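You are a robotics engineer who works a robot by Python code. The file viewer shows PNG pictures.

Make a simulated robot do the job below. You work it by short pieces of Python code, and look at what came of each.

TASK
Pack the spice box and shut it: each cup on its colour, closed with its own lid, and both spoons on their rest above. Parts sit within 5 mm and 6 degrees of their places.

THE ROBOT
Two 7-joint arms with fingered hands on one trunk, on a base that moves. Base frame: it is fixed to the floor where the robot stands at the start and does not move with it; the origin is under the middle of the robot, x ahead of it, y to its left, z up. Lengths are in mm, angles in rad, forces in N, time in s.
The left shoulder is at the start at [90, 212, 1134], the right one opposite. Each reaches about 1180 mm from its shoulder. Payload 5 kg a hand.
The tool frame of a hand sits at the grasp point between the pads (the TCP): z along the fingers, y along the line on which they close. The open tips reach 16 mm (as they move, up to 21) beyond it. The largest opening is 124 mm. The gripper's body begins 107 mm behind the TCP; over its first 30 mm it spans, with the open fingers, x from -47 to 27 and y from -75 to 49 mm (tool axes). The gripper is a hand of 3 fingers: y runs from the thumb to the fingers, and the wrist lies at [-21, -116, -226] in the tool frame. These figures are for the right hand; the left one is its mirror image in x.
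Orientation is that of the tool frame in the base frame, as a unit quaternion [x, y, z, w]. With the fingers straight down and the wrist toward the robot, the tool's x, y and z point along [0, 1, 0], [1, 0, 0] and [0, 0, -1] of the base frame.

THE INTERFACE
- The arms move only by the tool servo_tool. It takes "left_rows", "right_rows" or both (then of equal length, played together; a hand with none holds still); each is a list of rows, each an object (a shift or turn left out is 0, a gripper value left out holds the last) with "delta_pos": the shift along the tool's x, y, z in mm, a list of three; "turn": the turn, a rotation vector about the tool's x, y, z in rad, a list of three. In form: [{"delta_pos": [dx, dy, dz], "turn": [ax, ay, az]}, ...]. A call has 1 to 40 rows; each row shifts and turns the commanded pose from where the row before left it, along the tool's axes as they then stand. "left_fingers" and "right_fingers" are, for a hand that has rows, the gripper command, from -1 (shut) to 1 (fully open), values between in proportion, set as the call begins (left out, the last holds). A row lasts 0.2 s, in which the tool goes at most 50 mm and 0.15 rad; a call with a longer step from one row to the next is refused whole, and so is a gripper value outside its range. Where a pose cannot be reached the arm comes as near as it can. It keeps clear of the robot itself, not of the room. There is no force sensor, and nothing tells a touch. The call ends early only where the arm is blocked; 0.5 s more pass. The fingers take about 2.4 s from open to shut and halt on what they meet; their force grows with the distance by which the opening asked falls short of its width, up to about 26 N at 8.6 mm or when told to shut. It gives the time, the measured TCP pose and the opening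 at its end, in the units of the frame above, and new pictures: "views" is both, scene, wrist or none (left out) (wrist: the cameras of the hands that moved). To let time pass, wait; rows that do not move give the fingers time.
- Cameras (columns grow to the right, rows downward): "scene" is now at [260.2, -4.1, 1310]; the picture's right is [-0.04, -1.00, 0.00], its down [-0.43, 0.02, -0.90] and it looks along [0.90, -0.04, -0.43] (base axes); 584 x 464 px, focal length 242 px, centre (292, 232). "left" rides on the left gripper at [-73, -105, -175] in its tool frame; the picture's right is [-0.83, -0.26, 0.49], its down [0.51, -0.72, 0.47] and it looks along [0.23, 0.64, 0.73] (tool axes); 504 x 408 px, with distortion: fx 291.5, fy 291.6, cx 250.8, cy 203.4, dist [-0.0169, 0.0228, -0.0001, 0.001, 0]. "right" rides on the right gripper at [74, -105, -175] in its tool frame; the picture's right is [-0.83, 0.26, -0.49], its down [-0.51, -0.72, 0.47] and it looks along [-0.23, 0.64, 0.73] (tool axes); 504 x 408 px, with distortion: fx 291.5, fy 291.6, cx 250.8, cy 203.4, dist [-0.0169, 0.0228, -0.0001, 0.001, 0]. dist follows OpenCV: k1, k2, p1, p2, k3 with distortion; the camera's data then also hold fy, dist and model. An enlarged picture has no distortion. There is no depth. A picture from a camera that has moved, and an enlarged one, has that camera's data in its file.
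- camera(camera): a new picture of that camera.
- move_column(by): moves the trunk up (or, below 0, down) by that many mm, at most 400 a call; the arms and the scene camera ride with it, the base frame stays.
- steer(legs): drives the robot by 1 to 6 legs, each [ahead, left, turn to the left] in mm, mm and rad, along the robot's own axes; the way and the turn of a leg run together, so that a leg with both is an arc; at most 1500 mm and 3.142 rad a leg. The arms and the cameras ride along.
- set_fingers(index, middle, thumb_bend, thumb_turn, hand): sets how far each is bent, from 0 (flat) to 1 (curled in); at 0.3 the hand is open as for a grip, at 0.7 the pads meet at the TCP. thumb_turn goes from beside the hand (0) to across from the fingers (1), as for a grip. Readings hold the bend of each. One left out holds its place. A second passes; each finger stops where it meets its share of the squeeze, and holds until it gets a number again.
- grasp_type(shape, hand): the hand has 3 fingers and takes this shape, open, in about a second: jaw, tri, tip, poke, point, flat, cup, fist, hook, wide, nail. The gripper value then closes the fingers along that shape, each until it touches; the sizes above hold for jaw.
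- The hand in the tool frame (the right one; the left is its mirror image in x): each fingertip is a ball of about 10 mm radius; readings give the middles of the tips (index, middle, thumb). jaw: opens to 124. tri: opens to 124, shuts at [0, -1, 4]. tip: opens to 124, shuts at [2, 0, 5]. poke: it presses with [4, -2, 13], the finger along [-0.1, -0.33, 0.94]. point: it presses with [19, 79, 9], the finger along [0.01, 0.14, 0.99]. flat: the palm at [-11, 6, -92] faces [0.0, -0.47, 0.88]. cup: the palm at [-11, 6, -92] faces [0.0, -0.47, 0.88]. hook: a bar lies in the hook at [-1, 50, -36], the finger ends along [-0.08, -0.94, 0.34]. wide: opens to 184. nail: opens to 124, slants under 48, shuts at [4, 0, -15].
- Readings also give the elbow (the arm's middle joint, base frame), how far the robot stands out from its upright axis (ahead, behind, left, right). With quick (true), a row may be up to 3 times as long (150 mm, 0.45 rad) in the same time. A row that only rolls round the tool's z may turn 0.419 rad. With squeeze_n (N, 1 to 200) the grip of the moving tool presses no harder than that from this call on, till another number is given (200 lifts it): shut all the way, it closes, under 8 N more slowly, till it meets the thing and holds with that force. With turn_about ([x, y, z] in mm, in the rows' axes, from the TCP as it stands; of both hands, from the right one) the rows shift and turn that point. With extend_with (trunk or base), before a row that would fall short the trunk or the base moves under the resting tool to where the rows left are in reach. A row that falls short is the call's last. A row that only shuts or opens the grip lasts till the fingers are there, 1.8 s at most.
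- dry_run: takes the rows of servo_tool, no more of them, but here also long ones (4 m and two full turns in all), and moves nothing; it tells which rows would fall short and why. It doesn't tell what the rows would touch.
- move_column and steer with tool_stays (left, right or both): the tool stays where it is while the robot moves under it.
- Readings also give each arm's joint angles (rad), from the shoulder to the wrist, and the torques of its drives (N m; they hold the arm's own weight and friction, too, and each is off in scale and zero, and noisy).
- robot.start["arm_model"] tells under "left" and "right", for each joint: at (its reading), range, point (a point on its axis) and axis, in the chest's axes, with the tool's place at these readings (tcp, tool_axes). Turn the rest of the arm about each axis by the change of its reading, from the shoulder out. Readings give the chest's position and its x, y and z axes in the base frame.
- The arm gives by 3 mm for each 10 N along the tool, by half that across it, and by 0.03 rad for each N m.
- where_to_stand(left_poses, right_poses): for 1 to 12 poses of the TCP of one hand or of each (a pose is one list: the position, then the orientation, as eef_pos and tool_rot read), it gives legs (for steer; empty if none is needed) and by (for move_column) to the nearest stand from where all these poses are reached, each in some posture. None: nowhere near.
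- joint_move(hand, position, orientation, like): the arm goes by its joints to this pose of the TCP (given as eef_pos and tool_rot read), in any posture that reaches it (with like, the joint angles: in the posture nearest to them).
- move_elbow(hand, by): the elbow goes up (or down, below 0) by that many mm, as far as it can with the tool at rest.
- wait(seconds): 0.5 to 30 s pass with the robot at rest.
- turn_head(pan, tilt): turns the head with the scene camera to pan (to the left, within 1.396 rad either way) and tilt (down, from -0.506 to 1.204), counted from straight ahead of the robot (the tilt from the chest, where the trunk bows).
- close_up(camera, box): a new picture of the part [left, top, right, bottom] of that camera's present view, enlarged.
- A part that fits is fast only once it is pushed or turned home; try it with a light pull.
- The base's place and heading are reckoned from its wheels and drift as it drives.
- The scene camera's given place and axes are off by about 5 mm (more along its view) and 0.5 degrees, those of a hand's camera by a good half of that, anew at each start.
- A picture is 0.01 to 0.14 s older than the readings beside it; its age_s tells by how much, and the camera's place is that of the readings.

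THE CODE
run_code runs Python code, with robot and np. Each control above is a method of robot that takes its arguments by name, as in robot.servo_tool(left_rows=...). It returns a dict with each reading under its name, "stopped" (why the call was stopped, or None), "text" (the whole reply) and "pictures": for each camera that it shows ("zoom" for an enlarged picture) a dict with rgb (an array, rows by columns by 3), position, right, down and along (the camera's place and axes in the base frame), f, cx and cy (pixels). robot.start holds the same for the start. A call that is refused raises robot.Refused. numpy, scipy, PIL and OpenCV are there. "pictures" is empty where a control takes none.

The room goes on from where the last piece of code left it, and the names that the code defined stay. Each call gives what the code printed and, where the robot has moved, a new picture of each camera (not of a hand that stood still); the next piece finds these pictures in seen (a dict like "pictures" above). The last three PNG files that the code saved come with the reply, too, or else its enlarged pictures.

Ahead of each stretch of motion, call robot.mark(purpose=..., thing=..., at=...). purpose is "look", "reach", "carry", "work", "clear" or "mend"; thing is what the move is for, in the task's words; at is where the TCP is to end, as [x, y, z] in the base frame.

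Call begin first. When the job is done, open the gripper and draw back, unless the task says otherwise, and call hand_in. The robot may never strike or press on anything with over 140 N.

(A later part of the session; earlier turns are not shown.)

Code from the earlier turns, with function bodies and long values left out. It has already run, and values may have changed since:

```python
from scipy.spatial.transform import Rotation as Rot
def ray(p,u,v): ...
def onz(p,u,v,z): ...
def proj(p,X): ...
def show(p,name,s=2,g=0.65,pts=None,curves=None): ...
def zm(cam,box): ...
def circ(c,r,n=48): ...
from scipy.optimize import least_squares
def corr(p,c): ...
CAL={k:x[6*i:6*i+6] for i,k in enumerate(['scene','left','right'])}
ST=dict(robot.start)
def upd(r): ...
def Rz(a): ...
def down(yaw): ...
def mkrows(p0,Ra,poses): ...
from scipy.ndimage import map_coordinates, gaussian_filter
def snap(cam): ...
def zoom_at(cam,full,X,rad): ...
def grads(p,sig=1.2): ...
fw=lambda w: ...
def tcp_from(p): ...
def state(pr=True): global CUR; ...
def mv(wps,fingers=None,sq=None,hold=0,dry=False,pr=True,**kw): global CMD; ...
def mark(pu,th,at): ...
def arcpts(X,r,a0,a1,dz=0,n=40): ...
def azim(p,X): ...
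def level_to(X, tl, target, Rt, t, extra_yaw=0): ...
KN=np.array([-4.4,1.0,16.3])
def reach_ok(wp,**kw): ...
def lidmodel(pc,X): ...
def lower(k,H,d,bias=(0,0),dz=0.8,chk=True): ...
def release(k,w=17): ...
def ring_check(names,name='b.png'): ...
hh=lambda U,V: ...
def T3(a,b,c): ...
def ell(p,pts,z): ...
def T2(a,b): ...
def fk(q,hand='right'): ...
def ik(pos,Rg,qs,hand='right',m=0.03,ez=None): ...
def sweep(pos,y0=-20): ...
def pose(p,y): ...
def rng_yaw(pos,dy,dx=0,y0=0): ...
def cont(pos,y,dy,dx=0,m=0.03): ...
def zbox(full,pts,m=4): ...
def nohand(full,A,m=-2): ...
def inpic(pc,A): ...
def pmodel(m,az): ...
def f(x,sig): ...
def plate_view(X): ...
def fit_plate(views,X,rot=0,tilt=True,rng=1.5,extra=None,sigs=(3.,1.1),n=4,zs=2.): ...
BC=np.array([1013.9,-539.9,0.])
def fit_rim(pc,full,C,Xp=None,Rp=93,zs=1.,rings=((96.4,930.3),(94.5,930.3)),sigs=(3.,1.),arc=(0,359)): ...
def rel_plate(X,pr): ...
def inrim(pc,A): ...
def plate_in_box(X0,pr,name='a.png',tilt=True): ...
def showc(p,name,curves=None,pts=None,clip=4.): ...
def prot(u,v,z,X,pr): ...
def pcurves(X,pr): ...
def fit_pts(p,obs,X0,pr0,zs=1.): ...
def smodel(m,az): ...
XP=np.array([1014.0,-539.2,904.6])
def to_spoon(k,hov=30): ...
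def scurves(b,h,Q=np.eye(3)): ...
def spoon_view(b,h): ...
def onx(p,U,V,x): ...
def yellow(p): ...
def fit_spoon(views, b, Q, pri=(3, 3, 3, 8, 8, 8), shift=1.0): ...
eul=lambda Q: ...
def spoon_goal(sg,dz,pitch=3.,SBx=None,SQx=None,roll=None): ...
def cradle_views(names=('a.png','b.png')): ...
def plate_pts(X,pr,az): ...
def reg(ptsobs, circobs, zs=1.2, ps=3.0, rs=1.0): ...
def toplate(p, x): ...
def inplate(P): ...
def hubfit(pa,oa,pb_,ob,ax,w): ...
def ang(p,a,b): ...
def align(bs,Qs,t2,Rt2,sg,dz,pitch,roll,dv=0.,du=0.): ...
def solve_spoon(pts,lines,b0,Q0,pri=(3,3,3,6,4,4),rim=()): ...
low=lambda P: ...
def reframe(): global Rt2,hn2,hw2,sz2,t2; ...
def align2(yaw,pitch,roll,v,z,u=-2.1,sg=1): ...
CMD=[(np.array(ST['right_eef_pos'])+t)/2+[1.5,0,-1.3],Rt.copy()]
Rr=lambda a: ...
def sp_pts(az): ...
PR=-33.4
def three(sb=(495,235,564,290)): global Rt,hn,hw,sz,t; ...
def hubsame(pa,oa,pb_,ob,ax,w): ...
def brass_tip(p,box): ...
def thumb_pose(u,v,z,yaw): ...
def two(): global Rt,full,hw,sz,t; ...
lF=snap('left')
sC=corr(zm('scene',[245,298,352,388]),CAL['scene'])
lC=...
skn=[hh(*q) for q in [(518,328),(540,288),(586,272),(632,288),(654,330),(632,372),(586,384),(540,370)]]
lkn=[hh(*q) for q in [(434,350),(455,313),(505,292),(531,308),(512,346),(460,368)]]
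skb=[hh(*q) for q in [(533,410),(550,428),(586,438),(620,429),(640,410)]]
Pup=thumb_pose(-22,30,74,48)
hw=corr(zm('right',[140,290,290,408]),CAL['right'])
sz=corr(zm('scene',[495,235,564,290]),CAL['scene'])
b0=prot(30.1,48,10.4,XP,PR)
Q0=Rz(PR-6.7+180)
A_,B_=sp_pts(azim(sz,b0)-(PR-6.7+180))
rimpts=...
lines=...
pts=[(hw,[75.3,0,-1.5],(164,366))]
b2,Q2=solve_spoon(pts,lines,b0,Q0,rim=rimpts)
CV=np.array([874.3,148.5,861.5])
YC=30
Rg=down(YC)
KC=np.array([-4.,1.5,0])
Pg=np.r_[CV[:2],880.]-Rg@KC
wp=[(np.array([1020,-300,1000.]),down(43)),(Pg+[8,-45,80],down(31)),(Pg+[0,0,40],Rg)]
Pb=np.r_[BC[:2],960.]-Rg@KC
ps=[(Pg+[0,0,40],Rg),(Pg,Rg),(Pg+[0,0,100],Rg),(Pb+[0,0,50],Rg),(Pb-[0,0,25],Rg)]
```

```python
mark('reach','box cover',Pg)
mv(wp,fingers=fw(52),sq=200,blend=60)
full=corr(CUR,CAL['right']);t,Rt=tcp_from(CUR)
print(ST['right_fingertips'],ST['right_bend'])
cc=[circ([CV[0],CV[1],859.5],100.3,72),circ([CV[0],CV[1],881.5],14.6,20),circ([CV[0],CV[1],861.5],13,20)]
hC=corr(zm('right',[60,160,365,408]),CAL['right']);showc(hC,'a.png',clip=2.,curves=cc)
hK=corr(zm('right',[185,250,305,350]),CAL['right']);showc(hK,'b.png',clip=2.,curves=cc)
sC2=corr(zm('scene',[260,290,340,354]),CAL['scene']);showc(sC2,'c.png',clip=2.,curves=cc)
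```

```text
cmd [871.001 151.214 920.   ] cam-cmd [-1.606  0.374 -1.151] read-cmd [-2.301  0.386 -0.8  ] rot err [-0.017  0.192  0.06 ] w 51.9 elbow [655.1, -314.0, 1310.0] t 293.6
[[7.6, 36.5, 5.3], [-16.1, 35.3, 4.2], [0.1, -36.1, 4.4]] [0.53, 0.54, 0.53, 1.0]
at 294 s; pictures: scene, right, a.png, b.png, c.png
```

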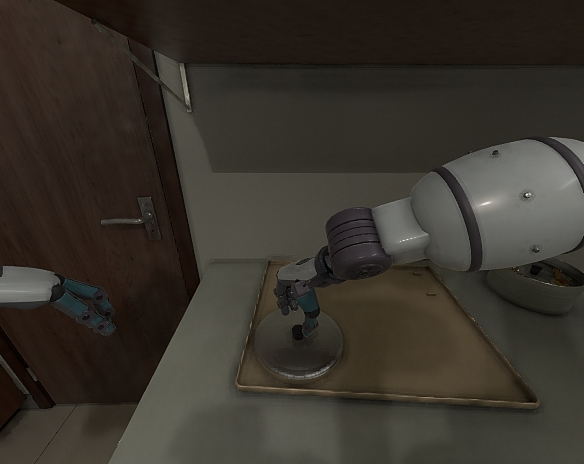

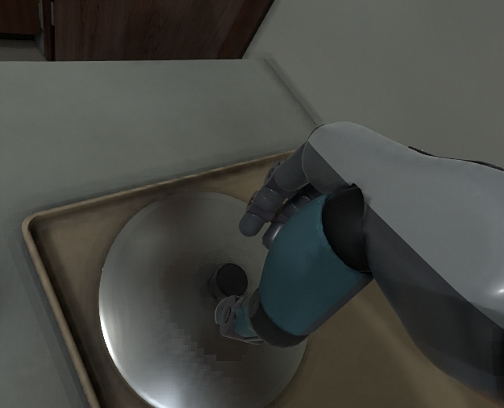

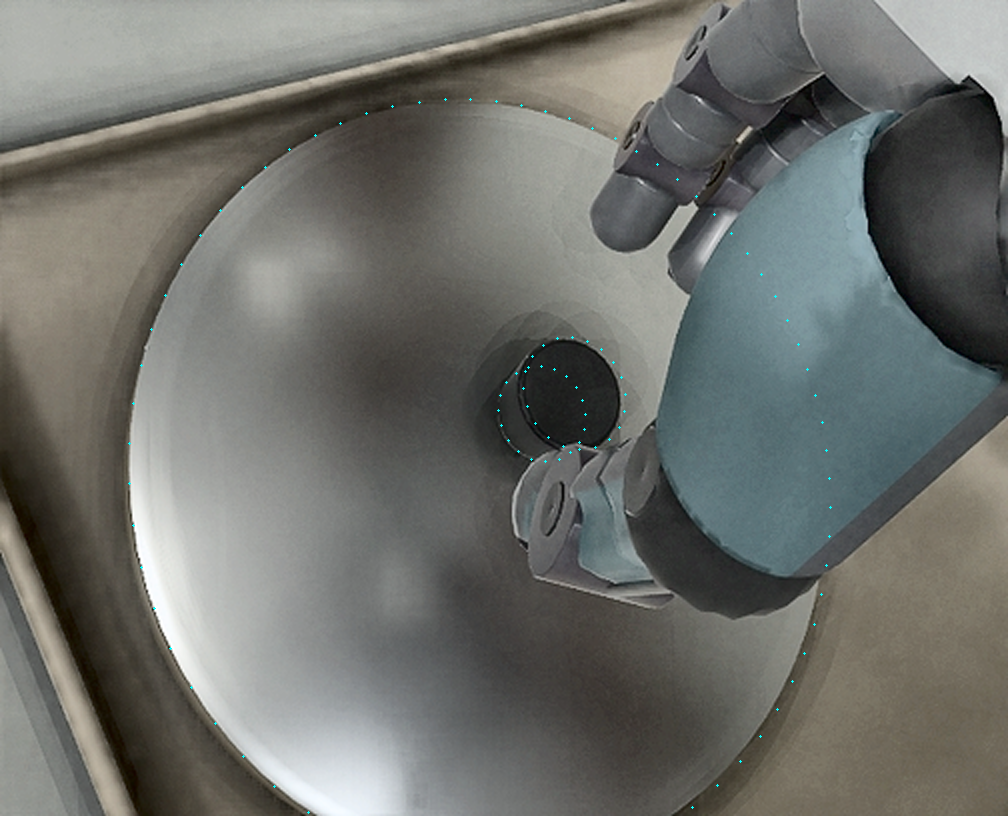

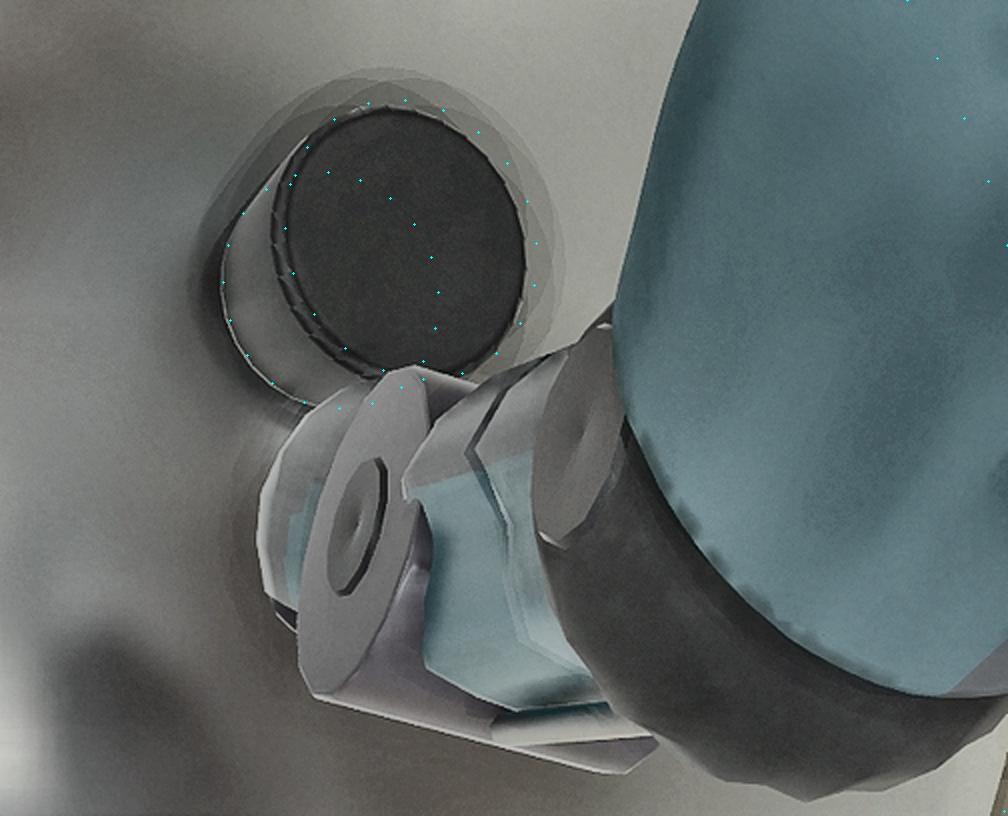

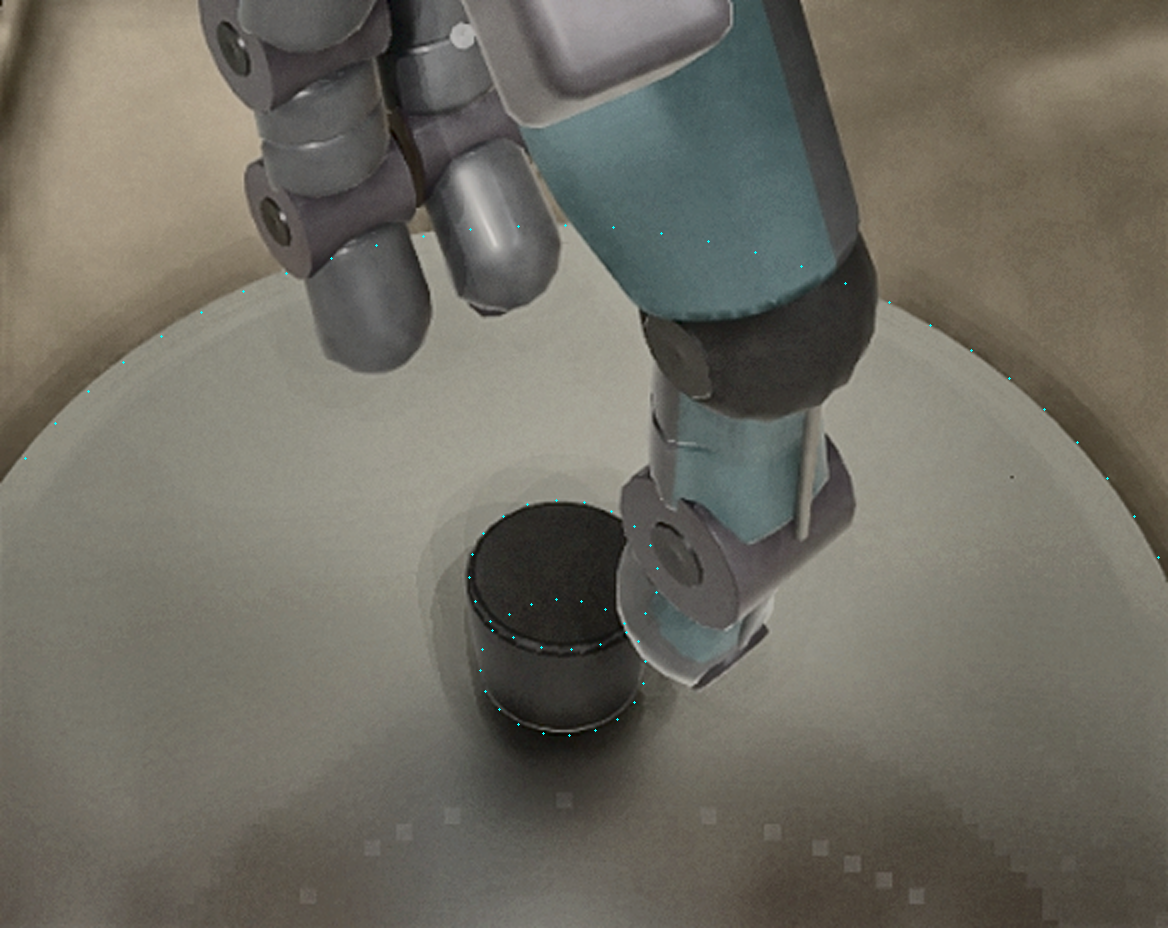

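```python
def edgefind(pc,A,B,w=5,sig=1.0,thr=0.004):
    G=grads(pc,sig);a=proj(pc,A);tt=proj(pc,B)-a;tt/=np.linalg.norm(tt,axis=1)[:,None];n=np.stack([tt[:,1],-tt[:,0]],1)
    s=np.arange(-w,w+.01,.25);out=[];Hh,W=pc['rgb'].shape[:2]
    for i in range(len(a)):
        if not(w<a[i,0]<W-w and w<a[i,1]<Hh-w): continue
        g=0
        for k_ in(-2,-1,0,1,2):
            q=a[i]+s[:,None]*n[i]+k_*tt[i]
            g=g+np.array([map_coordinates(G[0][k],[q[:,1],q[:,0]],order=1)*n[i,0]+map_coordinates(G[1][k],[q[:,1],q[:,0]],order=1)*n[i,1] for k in range(3)])/5
        m=np.linalg.norm(g,axis=0)*np.exp(-.5*(s/(w*1.0))**2);j=m.argmax()
        if m[j]>thr and 0<j<len(s)-1: out.append((i,a[i]+s[j]*n[i],n[i]))
    return np.array([o[0] for o in out],int),np.array([o[1] for o in out]),np.array([o[2] for o in out])
def circ_obs(pc,C,r,a0,a1,n=80,w=5,full=None,Q=np.eye(3)):
    A,B=arcpts([0,0,0],r,a0,a1,0,n);A=A@Q.T+C;B=B@Q.T+C
    if full is not None: ok=nohand(full,A,-3);A=A[ok];B=B[ok]
    i,q,nn=edgefind(pc,A,B,w);return q
def rfit(pc,q,z):
    Q=np.array([onz(pc,u,v,z)[:2] for u,v in q])
    s=least_squares(lambda x:np.linalg.norm(Q-x[:2],axis=1)-x[2],np.r_[Q.mean(0),50],loss='soft_l1',f_scale=.2);return np.round(s.x,2),round(float(np.median(abs(s.fun))),2),len(q)
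qh=circ_obs(hC,np.r_[CV[:2],859.5],100.3,0,359,160,5,full)
qs=circ_obs(sC,np.r_[CV[:2],859.5],100.3,0,359,160,4)
ql=circ_obs(lC,np.r_[CV[:2],859.5],100.3,0,359,160,4)
for z in (857,858,859,860,861): print(z,rfit(hC,qh,z),rfit(sC,qs,z),rfit(lC,ql,z))
kh=[hh(*q) for q in [(271,240),(283,172),(330,121),(390,105),(450,124),(500,175),(525,250),(515,325),(470,372),(335,355),(290,305)]]
kbh=[hh(*q) for q in [(240,215),(221,280),(235,340),(275,387),(310,403)]]
for z in (878,879,880,881): print(z,rfit(hK,kh,z),rfit(sC,skn,z),rfit(lC,lkn,z))
for z in (860,861,862): print(z,rfit(hK,kbh,z),rfit(sC,skb,z))
show(hC,'a.png',pts=np.array([onz(hC,u,v,859.5) for u,v in qh]))
```

```text
857 (array([874.88, 148.96, 100.38]), 0.08, 97) (array([876.86, 148.86, 100.96]), 0.15, 159) (array([877.88, 144.83, 101.88]), 0.17, 160)
858 (array([874.33, 149.01,  99.97]), 0.08, 97) (array([875.99, 148.93, 100.73]), 0.15, 159) (array([877.06, 146.11, 101.55]), 0.17, 160)
859 (array([873.78, 149.05,  99.56]), 0.08, 97) (array([875.12, 149.01, 100.51]), 0.15, 159) (array([876.25, 147.39, 101.23]), 0.17, 160)
860 (array([873.23, 149.09,  99.14]), 0.08, 97) (array([874.25, 149.09, 100.29]), 0.15, 159) (array([875.43, 148.67, 100.91]), 0.17, 160)
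861 (array([872.69, 149.14,  98.73]), 0.08, 97) (array([873.37, 149.17, 100.07]), 0.15, 159) (array([874.61, 149.94, 100.59]), 0.17, 160)
878 (array([874.8 , 148.53,  14.91]), 0.07, 11) (array([876.45, 148.35,  15.14]), 0.14, 8) (array([877.42, 145.04,  15.66]), 0.54, 6)
879 (array([874.2 , 148.58,  14.84]), 0.07, 11) (array([875.53, 148.43,  15.1 ]), 0.14, 8) (array([876.55, 146.4 ,  15.61]), 0.54, 6)
880 (array([873.6 , 148.63,  14.78]), 0.07, 11) (array([874.62, 148.52,  15.07]), 0.14, 8) (array([875.68, 147.77,  15.55]), 0.54, 6)
881 (array([873.  , 148.68,  14.71]), 0.07, 11) (array([873.71, 148.6 ,  15.03]), 0.14, 8) (array([874.81, 149.14,  15.5 ]), 0.54, 6)
860 (array([-243525.5 ,   37082.55,  247164.09]), 1.82, 5) (array([-108460.36,    8612.03,  109652.92]), 2.59, 5)
861 (array([-236175.06,   35969.49,  239729.35]), 1.82, 5) (array([-108358.06,    8606.33,  109549.63]), 2.58, 5)
862 (array([-109679.88,   16861.03,  111798.53]), 1.81, 5) (array([-64848.73,   5234.96,  65909.02]), 2.58, 5)
at 294 s; pictures: a.png
```

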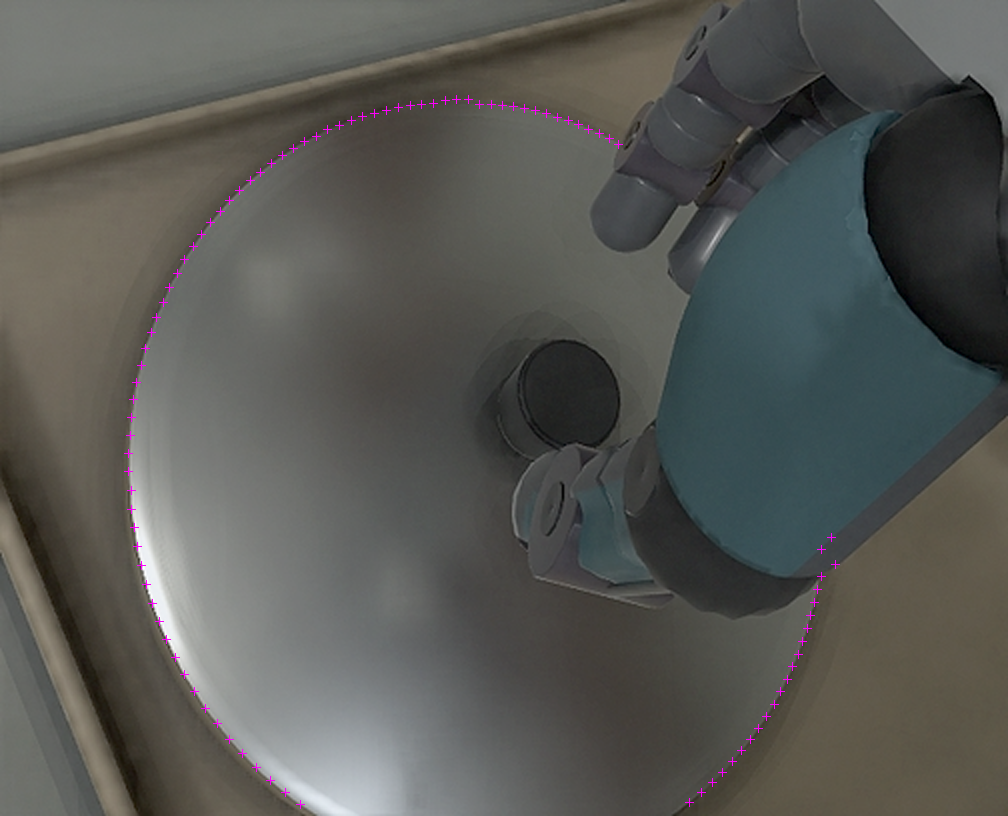

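```python
Pg=np.array([CMD[0][0]+1.6,CMD[0][1]-0.1,877.6])
mark('reach','box cover',Pg)
mv([(Pg,Rg)],step=18)
print(ST['right_fingertips'])
mv([],fingers=fw(15),sq=24,hold=1)
print(ST['right_fingertips'],ST['right_bend'])
full=corr(CUR,CAL['right']);t,Rt=tcp_from(CUR)
cc=[circ([874.4,148.9,858],100,72),circ([874.4,148.9,878.5],14.8,20)]
hC=corr(zm('right',[50,150,370,408]),CAL['right']);showc(hC,'a.png',clip=2.,curves=cc)
hK=corr(zm('right',[195,220,305,310]),CAL['right']);showc(hK,'b.png',clip=2.,curves=cc)
lz=corr(zoom_at('left',lF,np.array([874.4,148.9,880]),50),CAL['left']);showc(lz,'c.png',clip=2.)
```

```text
cmd [872.601 151.114 877.6  ] cam-cmd [-0.841  1.285 -0.637] read-cmd [-0.601  0.586 -0.7  ] rot err [-0.162  0.108  0.089] w 51.9 elbow [666.8, -310.7, 1282.3] t 294.8
[[7.6, 36.5, 5.3], [-16.1, 35.3, 4.2], [0.1, -36.1, 4.4]]
cmd [872.601 151.114 877.6  ] cam-cmd [-0.78   1.519 -0.862] read-cmd [-0.501  0.886 -0.9  ] rot err [-0.098  0.024  0.108] w 22.9 elbow [667.3, -312.3, 1280.8] t 296.3
[[8.3, 17.3, 3.8], [-16.0, 21.2, 5.3], [0.5, -20.1, 2.9]] [0.66, 0.63, 0.63, 1.0]
at 296 s; pictures: scene, right, a.png, b.png, c.png
```

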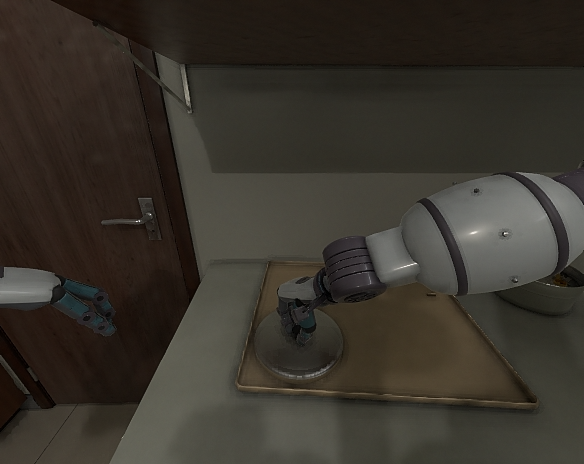

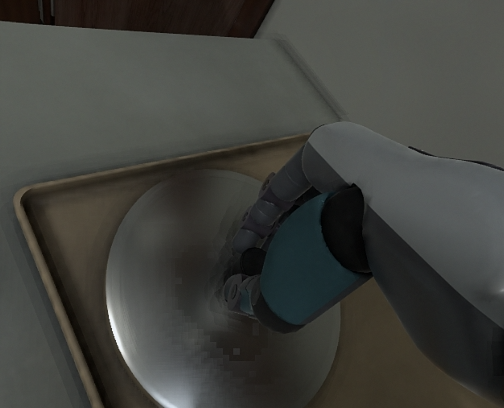

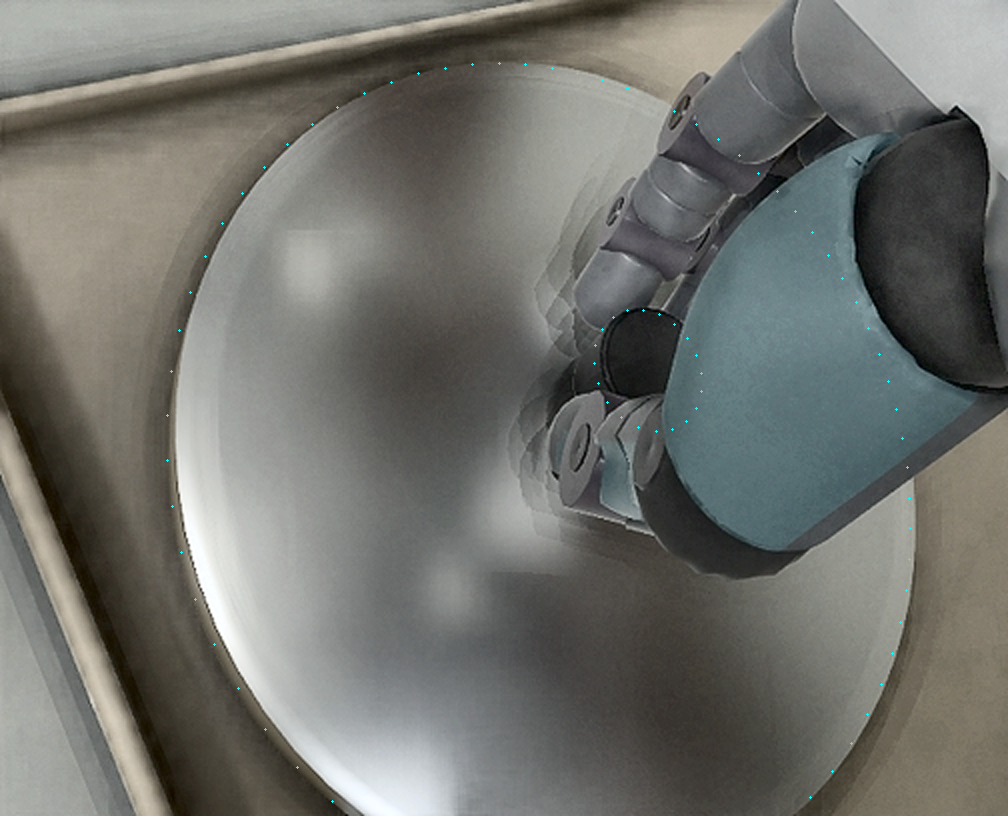

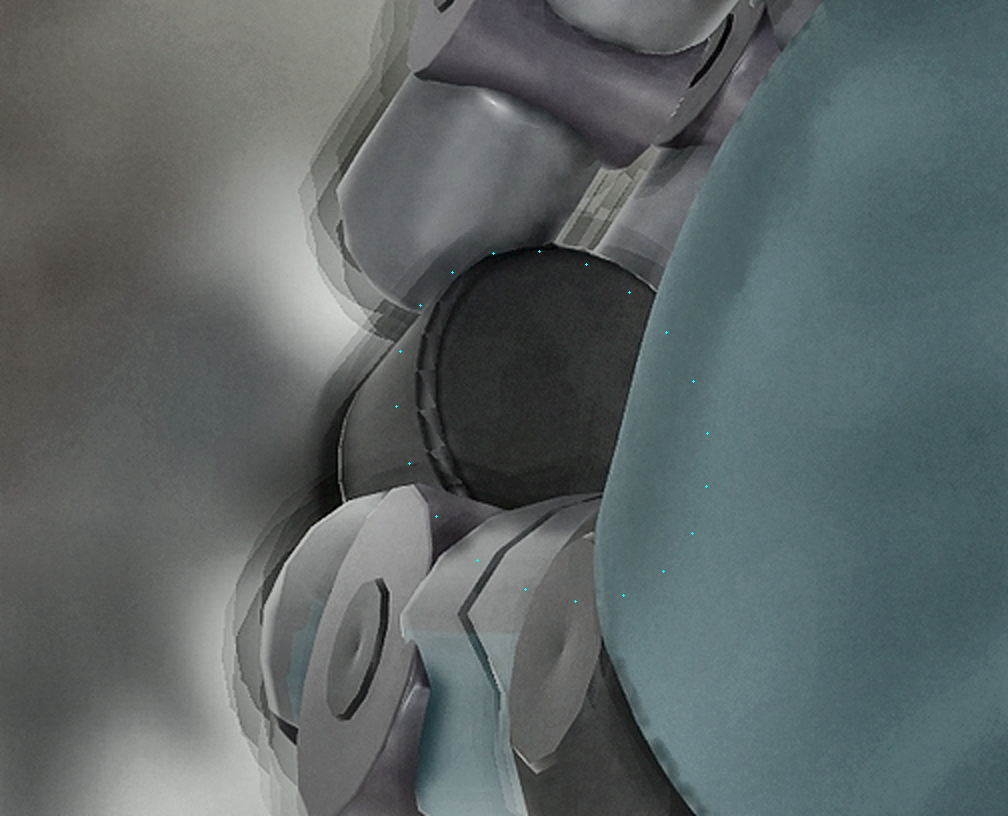

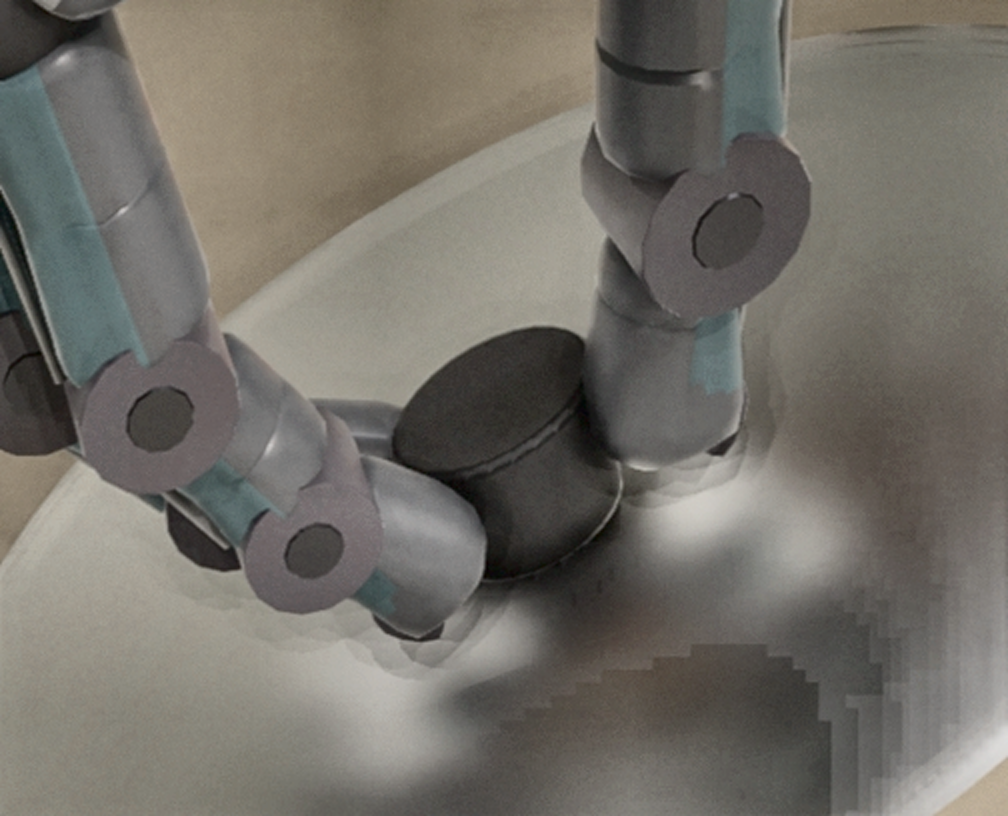

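```python
def fit_cover(views,C0,tl0=(0,0),r=100.0,ws=(10,5,3),pri=None,pr=True):
    # views: list of (picture, full or None, weight); circle = top edge of the cover
    x=np.r_[C0,tl0].astype(float)
    for w in ws:
        Q=Rot.from_rotvec([x[3],x[4],0]).as_matrix()
        obs=[(pc,circ_obs(pc,x[:3],r,0,359,180,w,fu,Q),wt) for pc,fu,wt in views]
        D=[(np.array([ray(pc,u,v)[1] for u,v in q]),pc['position'],wt) for pc,q,wt in obs]
        def f(x):
            n=Rot.from_rotvec([x[3],x[4],0]).as_matrix()[:,2];e=[]
            for d,o,wt in D:
                P=o+d*(((x[:3]-o)@n)/(d@n))[:,None];e.append((np.linalg.norm(P-x[:3],axis=1)-r)*wt)
            if pri is not None: e.append(pri(x))
            return np.concatenate(e)
        s=least_squares(f,x,loss='cauchy',f_scale=.2,x_scale=[1,1,1,.01,.01]);x=s.x
    J=s.jac;cov=np.linalg.inv(J.T@J)*.15**2;sd=np.sqrt(np.diag(cov))
    if pr: print('C',x[:3],'tilt deg',np.degrees(x[3:]),'med res',np.median(abs(s.fun)).round(2),'n',[len(o[1]) for o in obs],'sd',sd[:3],np.degrees(sd[3:]))
    return x[:3],x[3:],obs
def ccurve(C,tl,r=100.,dz=0,n=90):
    Q=Rot.from_rotvec([tl[0],tl[1],0]).as_matrix();return (circ([0,0,dz],r,n))@Q.T+C
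C0,tl0,ob=fit_cover([(hC,full,1)],[874.4,147,858]);print('in tool',Rt.T@(C0-t))
base_h=(hC,full,t,Rt)
mark('carry','box cover',np.r_[BC[:2],945])
mv([(CMD[0]+[0,0,6],Rg),(CMD[0]+[4,-12,60],Rg)],step=15,blend=5)
print(ST['right_fingertips'],ST['right_bend'])
full=corr(CUR,CAL['right']);t,Rt=tcp_from(CUR)
hC=corr(zm('right',[50,150,370,408]),CAL['right'])
Cg=t+Rt@(base_h[3].T@(C0-base_h[2]))
C1,tl1,ob=fit_cover([(hC,full,1)],Cg,ws=(20,10,5,3));print('in tool',Rt.T@(C1-t))
showc(hC,'a.png',clip=2.,curves=[ccurve(C1,tl1)])
lz=corr(zoom_at('left',lF,C1,120),CAL['left']);showc(lz,'b.png',clip=2.,curves=[ccurve(C1,tl1)])
sF=snap('scene');sz=corr(zoom_at('scene',sF,C1,105),CAL['scene']);showc(sz,'c.png',clip=2.,curves=[ccurve(C1,tl1)])
```

```text
C [875.864 148.547 858.543] tilt deg [-0.001 -0.068] med res 0.01 n [107] sd [0.039 0.053 0.061] [0.054 0.06 ]
in tool [-5.54  1.47 18.2 ]
cmd [876.601 139.114 937.6  ] cam-cmd [-1.423  1.255  0.207] read-cmd [ 0.499  0.786 -1.1  ] rot err [0.021 0.114 0.185] w 20.9 elbow [640.7, -326.4, 1317.5] t 297.9
[[9.4, 16.8, 3.9], [-16.0, 21.2, 5.3], [0.5, -20.1, 2.9]] [0.66, 0.63, 0.63, 1.0]
C [878.877 135.91  919.387] tilt deg [0.015 0.677] med res 0.01 n [107] sd [0.04  0.053 0.062] [0.055 0.064]
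in tool [-5.739  0.984 18.411]
at 298 s; pictures: scene, right, a.png, b.png, c.png
```

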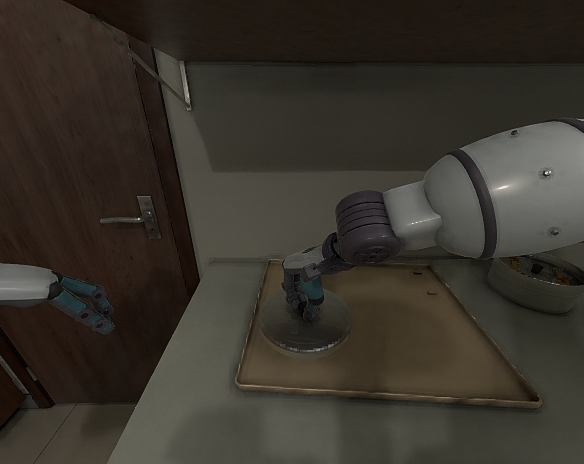

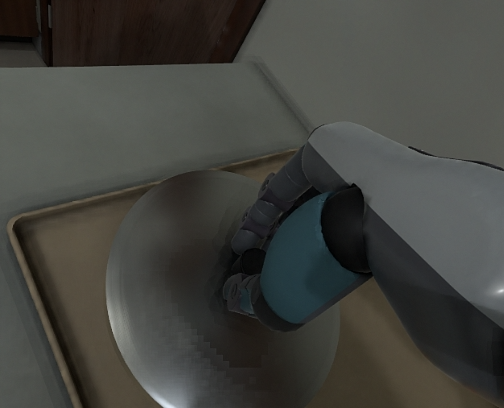

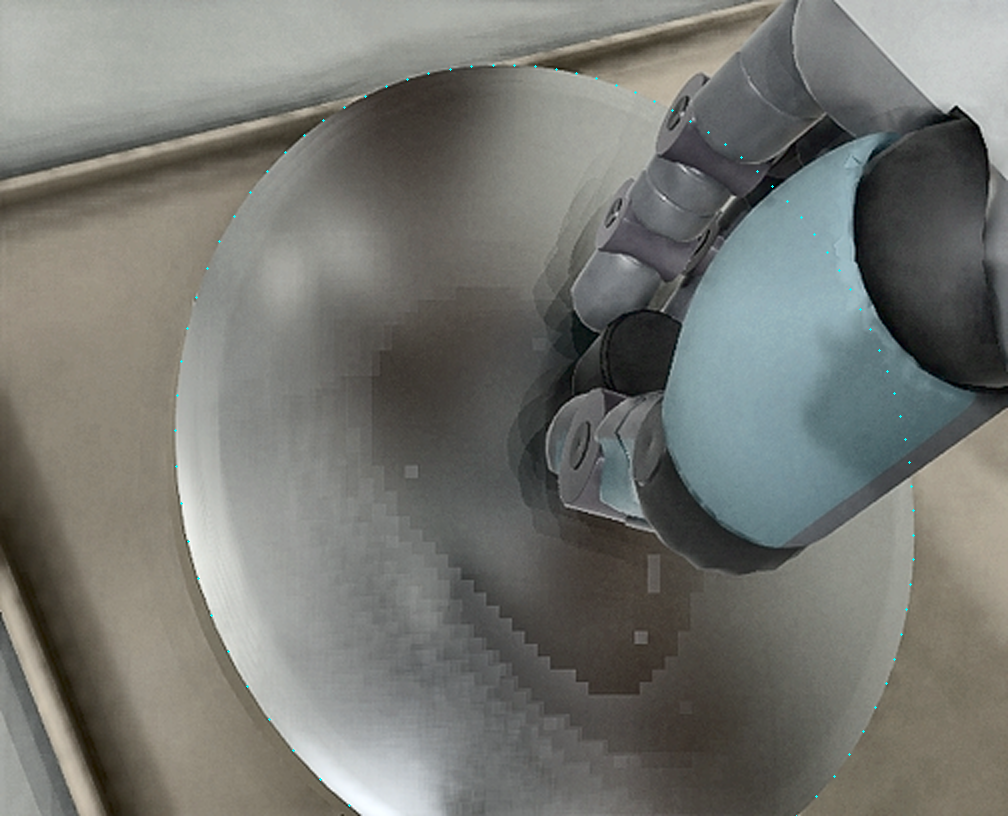

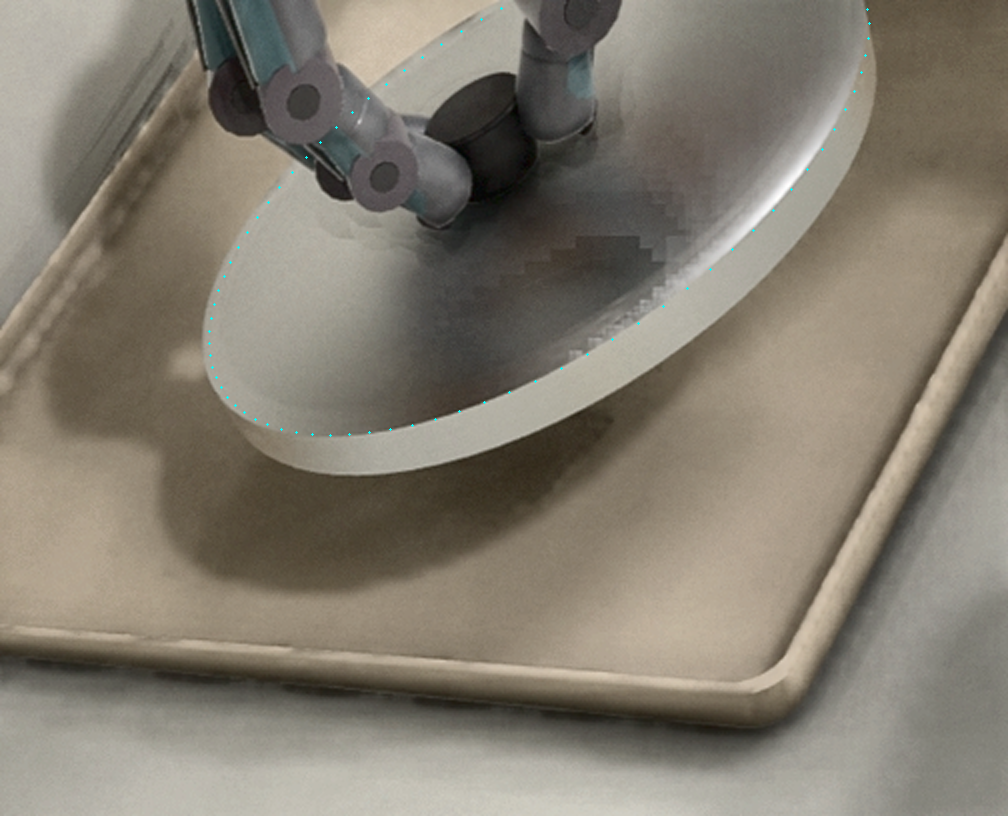

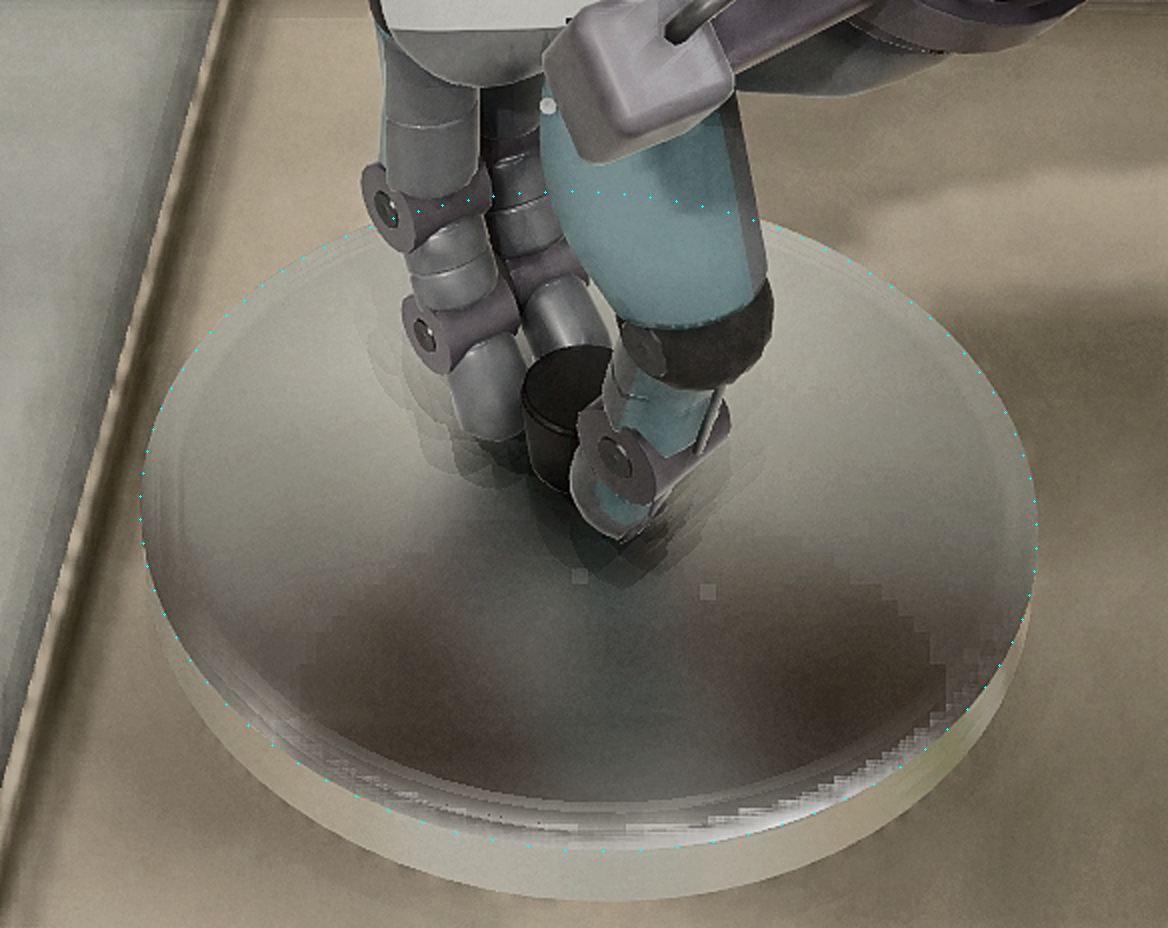

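```python
OFF=Rt.T@(C1-t)
def vis_rim(cam,Cc,hand=False,r=96.4):
    A=circ(np.r_[BC[:2],930.3],r,360);o=cam['position'];ok=inpic(cam,A)
    for dz in (0,-13):
        I=A+(o-A)*((Cc[2]+dz-A[:,2])/(o[2]-A[:,2]))[:,None]
        ok&=np.linalg.norm(I[:,:2]-Cc[:2],axis=1)>101.5
    if hand: ok&=nohand(cam,A,-3)
    return ok
def runs(ok):
    out=[];s=None
    for i,v in enumerate(list(ok)+[False]):
        if v and s is None: s=i
        if not v and s is not None: out.append((s,i-1));s=None
    return out
sc=corr(sF,CAL['scene'])
for hd,d,h in [(100,45,25),(100,70,35),(80,45,25),(60,45,25),(60,70,25),(40,45,25),(40,30,40),(100,0,60),(100,0,90),(20,30,30)]:
    Cc=np.r_[BC[:2]+d*np.array([np.cos(np.radians(hd)),np.sin(np.radians(hd))]),930.3+13+h]
    cam=dict(full);cam['position']=full['position']+Cc-C1
    print(hd,d,h,'hand',runs(vis_rim(cam,Cc,True)),'scene',runs(vis_rim(sc,Cc)))
```

```text
100 45 25 hand [(280, 315)] scene [(99, 182)]
100 70 35 hand [(291, 335)] scene [(104, 182)]
80 45 25 hand [(159, 167), (288, 307)] scene [(88, 182)]
60 45 25 hand [(139, 162), (292, 299)] scene [(75, 182), (258, 262)]
60 70 25 hand [(131, 147), (307, 320)] scene [(88, 182), (258, 281)]
40 45 25 hand [(121, 162)] scene [(62, 182), (258, 267)]
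40 30 40 hand [(126, 172)] scene [(31, 182)]
100 0 60 hand [(146, 201)] scene [(0, 182), (258, 262), (351, 359)]
100 0 90 hand [(137, 202)] scene [(0, 182), (258, 359)]
20 30 30 hand [(113, 175)] scene [(38, 182)]
at 298 s; pictures: none, as the robot has not moved
```

```python
tgt=np.r_[BC[:2]+[7,4],930.3+13+55]
Ph,Rh=level_to(C1,tl1,tgt,Rt,t)
wp=[(CMD[0]+[20,-130,65],Rh),(Ph+[-20,130,8],Rh),(Ph,Rh)]
print(Ph,reach_ok(wp+[(Ph+[-7,-4,-85],Rh)],blend=60))
mark('carry','box cover',Ph+[-7,-4,-66])
mv(wp,step=42,blend=70)
print(ST['right_fingertips'],ST['right_bend'])
r=robot.turn_head(pan=-0.30,tilt=0.449);upd(r)
state()
full=corr(CUR,CAL['right']);t,Rt=tcp_from(CUR)
hC=corr(zm('right',[50,150,370,408]),CAL['right'])
C1,tl1,ob=fit_cover([(hC,full,1)],t+Rt@OFF,ws=(10,5,3));print('in tool',Rt.T@(C1-t))
hN=corr(zm('right',[85,300,218,408]),CAL['right']);showc(hN,'a.png',clip=3.,curves=[ccurve(C1,tl1),circ(np.r_[BC[:2],930.3],96.4,90)])
sF=snap('scene');sz=corr(zoom_at('scene',sF,np.r_[BC[:2],935],135),CAL['scene']);showc(sz,'c.png',clip=2.,curves=[ccurve(C1,tl1),circ(np.r_[BC[:2],930.3],96.4,90)])
```

```text
[1018.406 -532.691 1016.466] True
cmd [1018.406 -532.691 1016.466] cam-cmd [-1.317  1.199  0.221] read-cmd [-0.606  1.691 -0.066] rot err [0.045 0.264 0.186] w 20.8 elbow [510.1, -453.5, 1220.4] t 302.2
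[[9.1, 15.7, 4.1], [-16.5, 19.7, 5.3], [0.5, -20.1, 2.9]] [0.67, 0.63, 0.63, 1.0]
cmd [1018.406 -532.691 1016.466] cam-cmd [-2.058  2.143 -0.201] read-cmd [-0.706  1.891  0.134] rot err [-0.09   0.242  0.078] w 20.8 elbow [510.1, -453.5, 1220.4] t 303.3
C [1020.52  -535.45   998.027] tilt deg [-0.034 -0.705] med res 0.01 n [104] sd [0.039 0.054 0.068] [0.057 0.066]
in tool [-6.234  1.05  18.278]
at 303 s; pictures: scene, right, a.png, c.png
```

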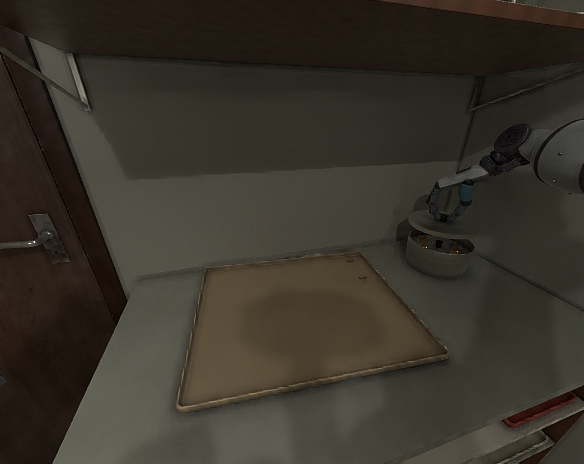

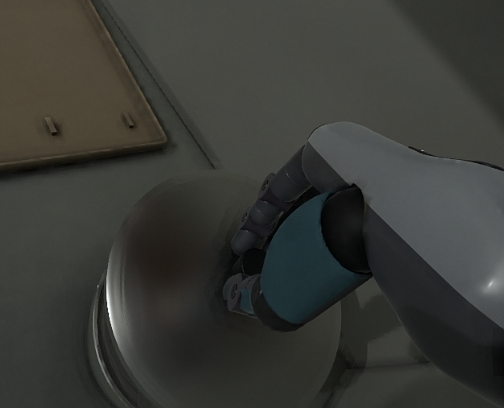

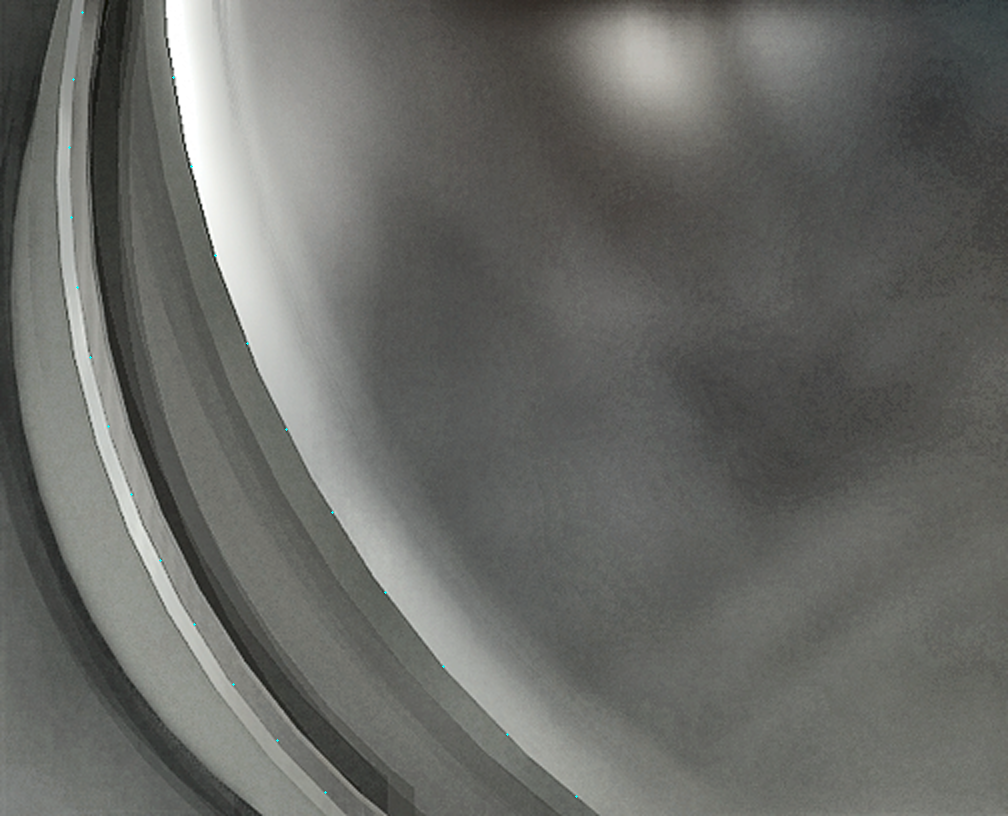

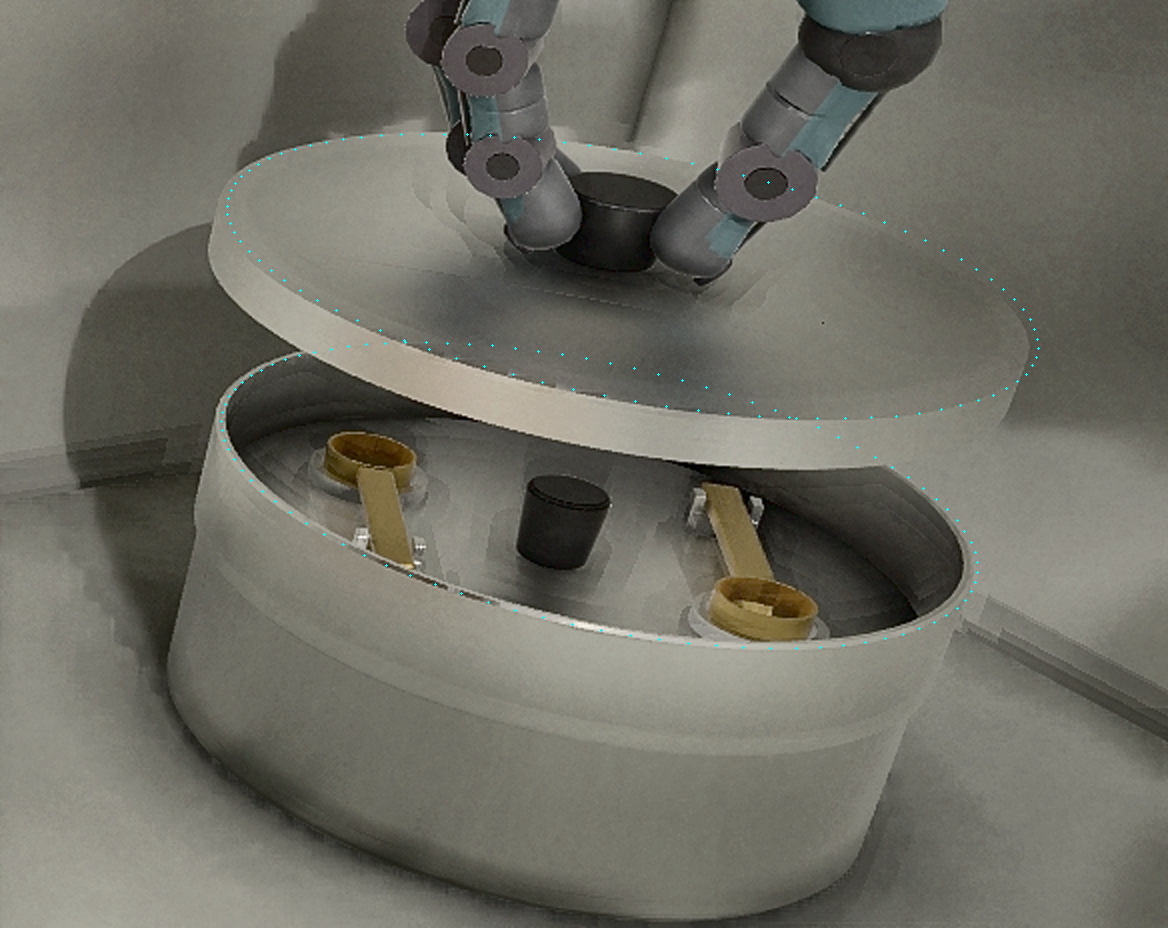

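```python
def edge_pts(pc,C,r,a0,a1,n,w,Q=np.eye(3),dz=0,sig=1.0,thr=.002):
    A,B=arcpts([0,0,0],r,a0,a1,dz,n);A=A@Q.T+C;B=B@Q.T+C
    i,q,nn=edgefind(pc,A,B,w,sig,thr);return q
def dist_circ(pc,q,C,r,Q=np.eye(3),dz=0):
    # signed image distance (px) of points q from the projected circle
    P=proj(pc,circ([0,0,dz],r,1440)@Q.T+C);T=np.roll(P,-1,0)-np.roll(P,1,0);T/=np.linalg.norm(T,axis=1)[:,None]
    j=np.argmin(((q[:,None]-P[None])**2).sum(2),1);d=q-P[j]
    return d[:,0]*T[j,1]-d[:,1]*T[j,0]
Bh=np.r_[BC[0]-1.4,BC[1],930.3]
hN2=corr(zm('right',[70,270,240,408]),CAL['right'])
qo=edge_pts(hN2,Bh,96.4,135,200,70,1.8)
show(hN2,'a.png',pts=np.array([onz(hN2,u,v,930.3) for u,v in qo]))
s=least_squares(lambda x:dist_circ(hN2,qo,np.r_[x,930.3],96.4),Bh[:2],loss='cauchy',f_scale=.3);print(s.x,np.median(abs(s.fun)),len(qo))
szL=corr(zm('scene',[400,200,484,267]),CAL['scene']);showc(szL,'c.png',clip=3.)
```

```text
[1012.637 -539.826] 0.12555412107737327 62
at 303 s; pictures: a.png, c.png
```

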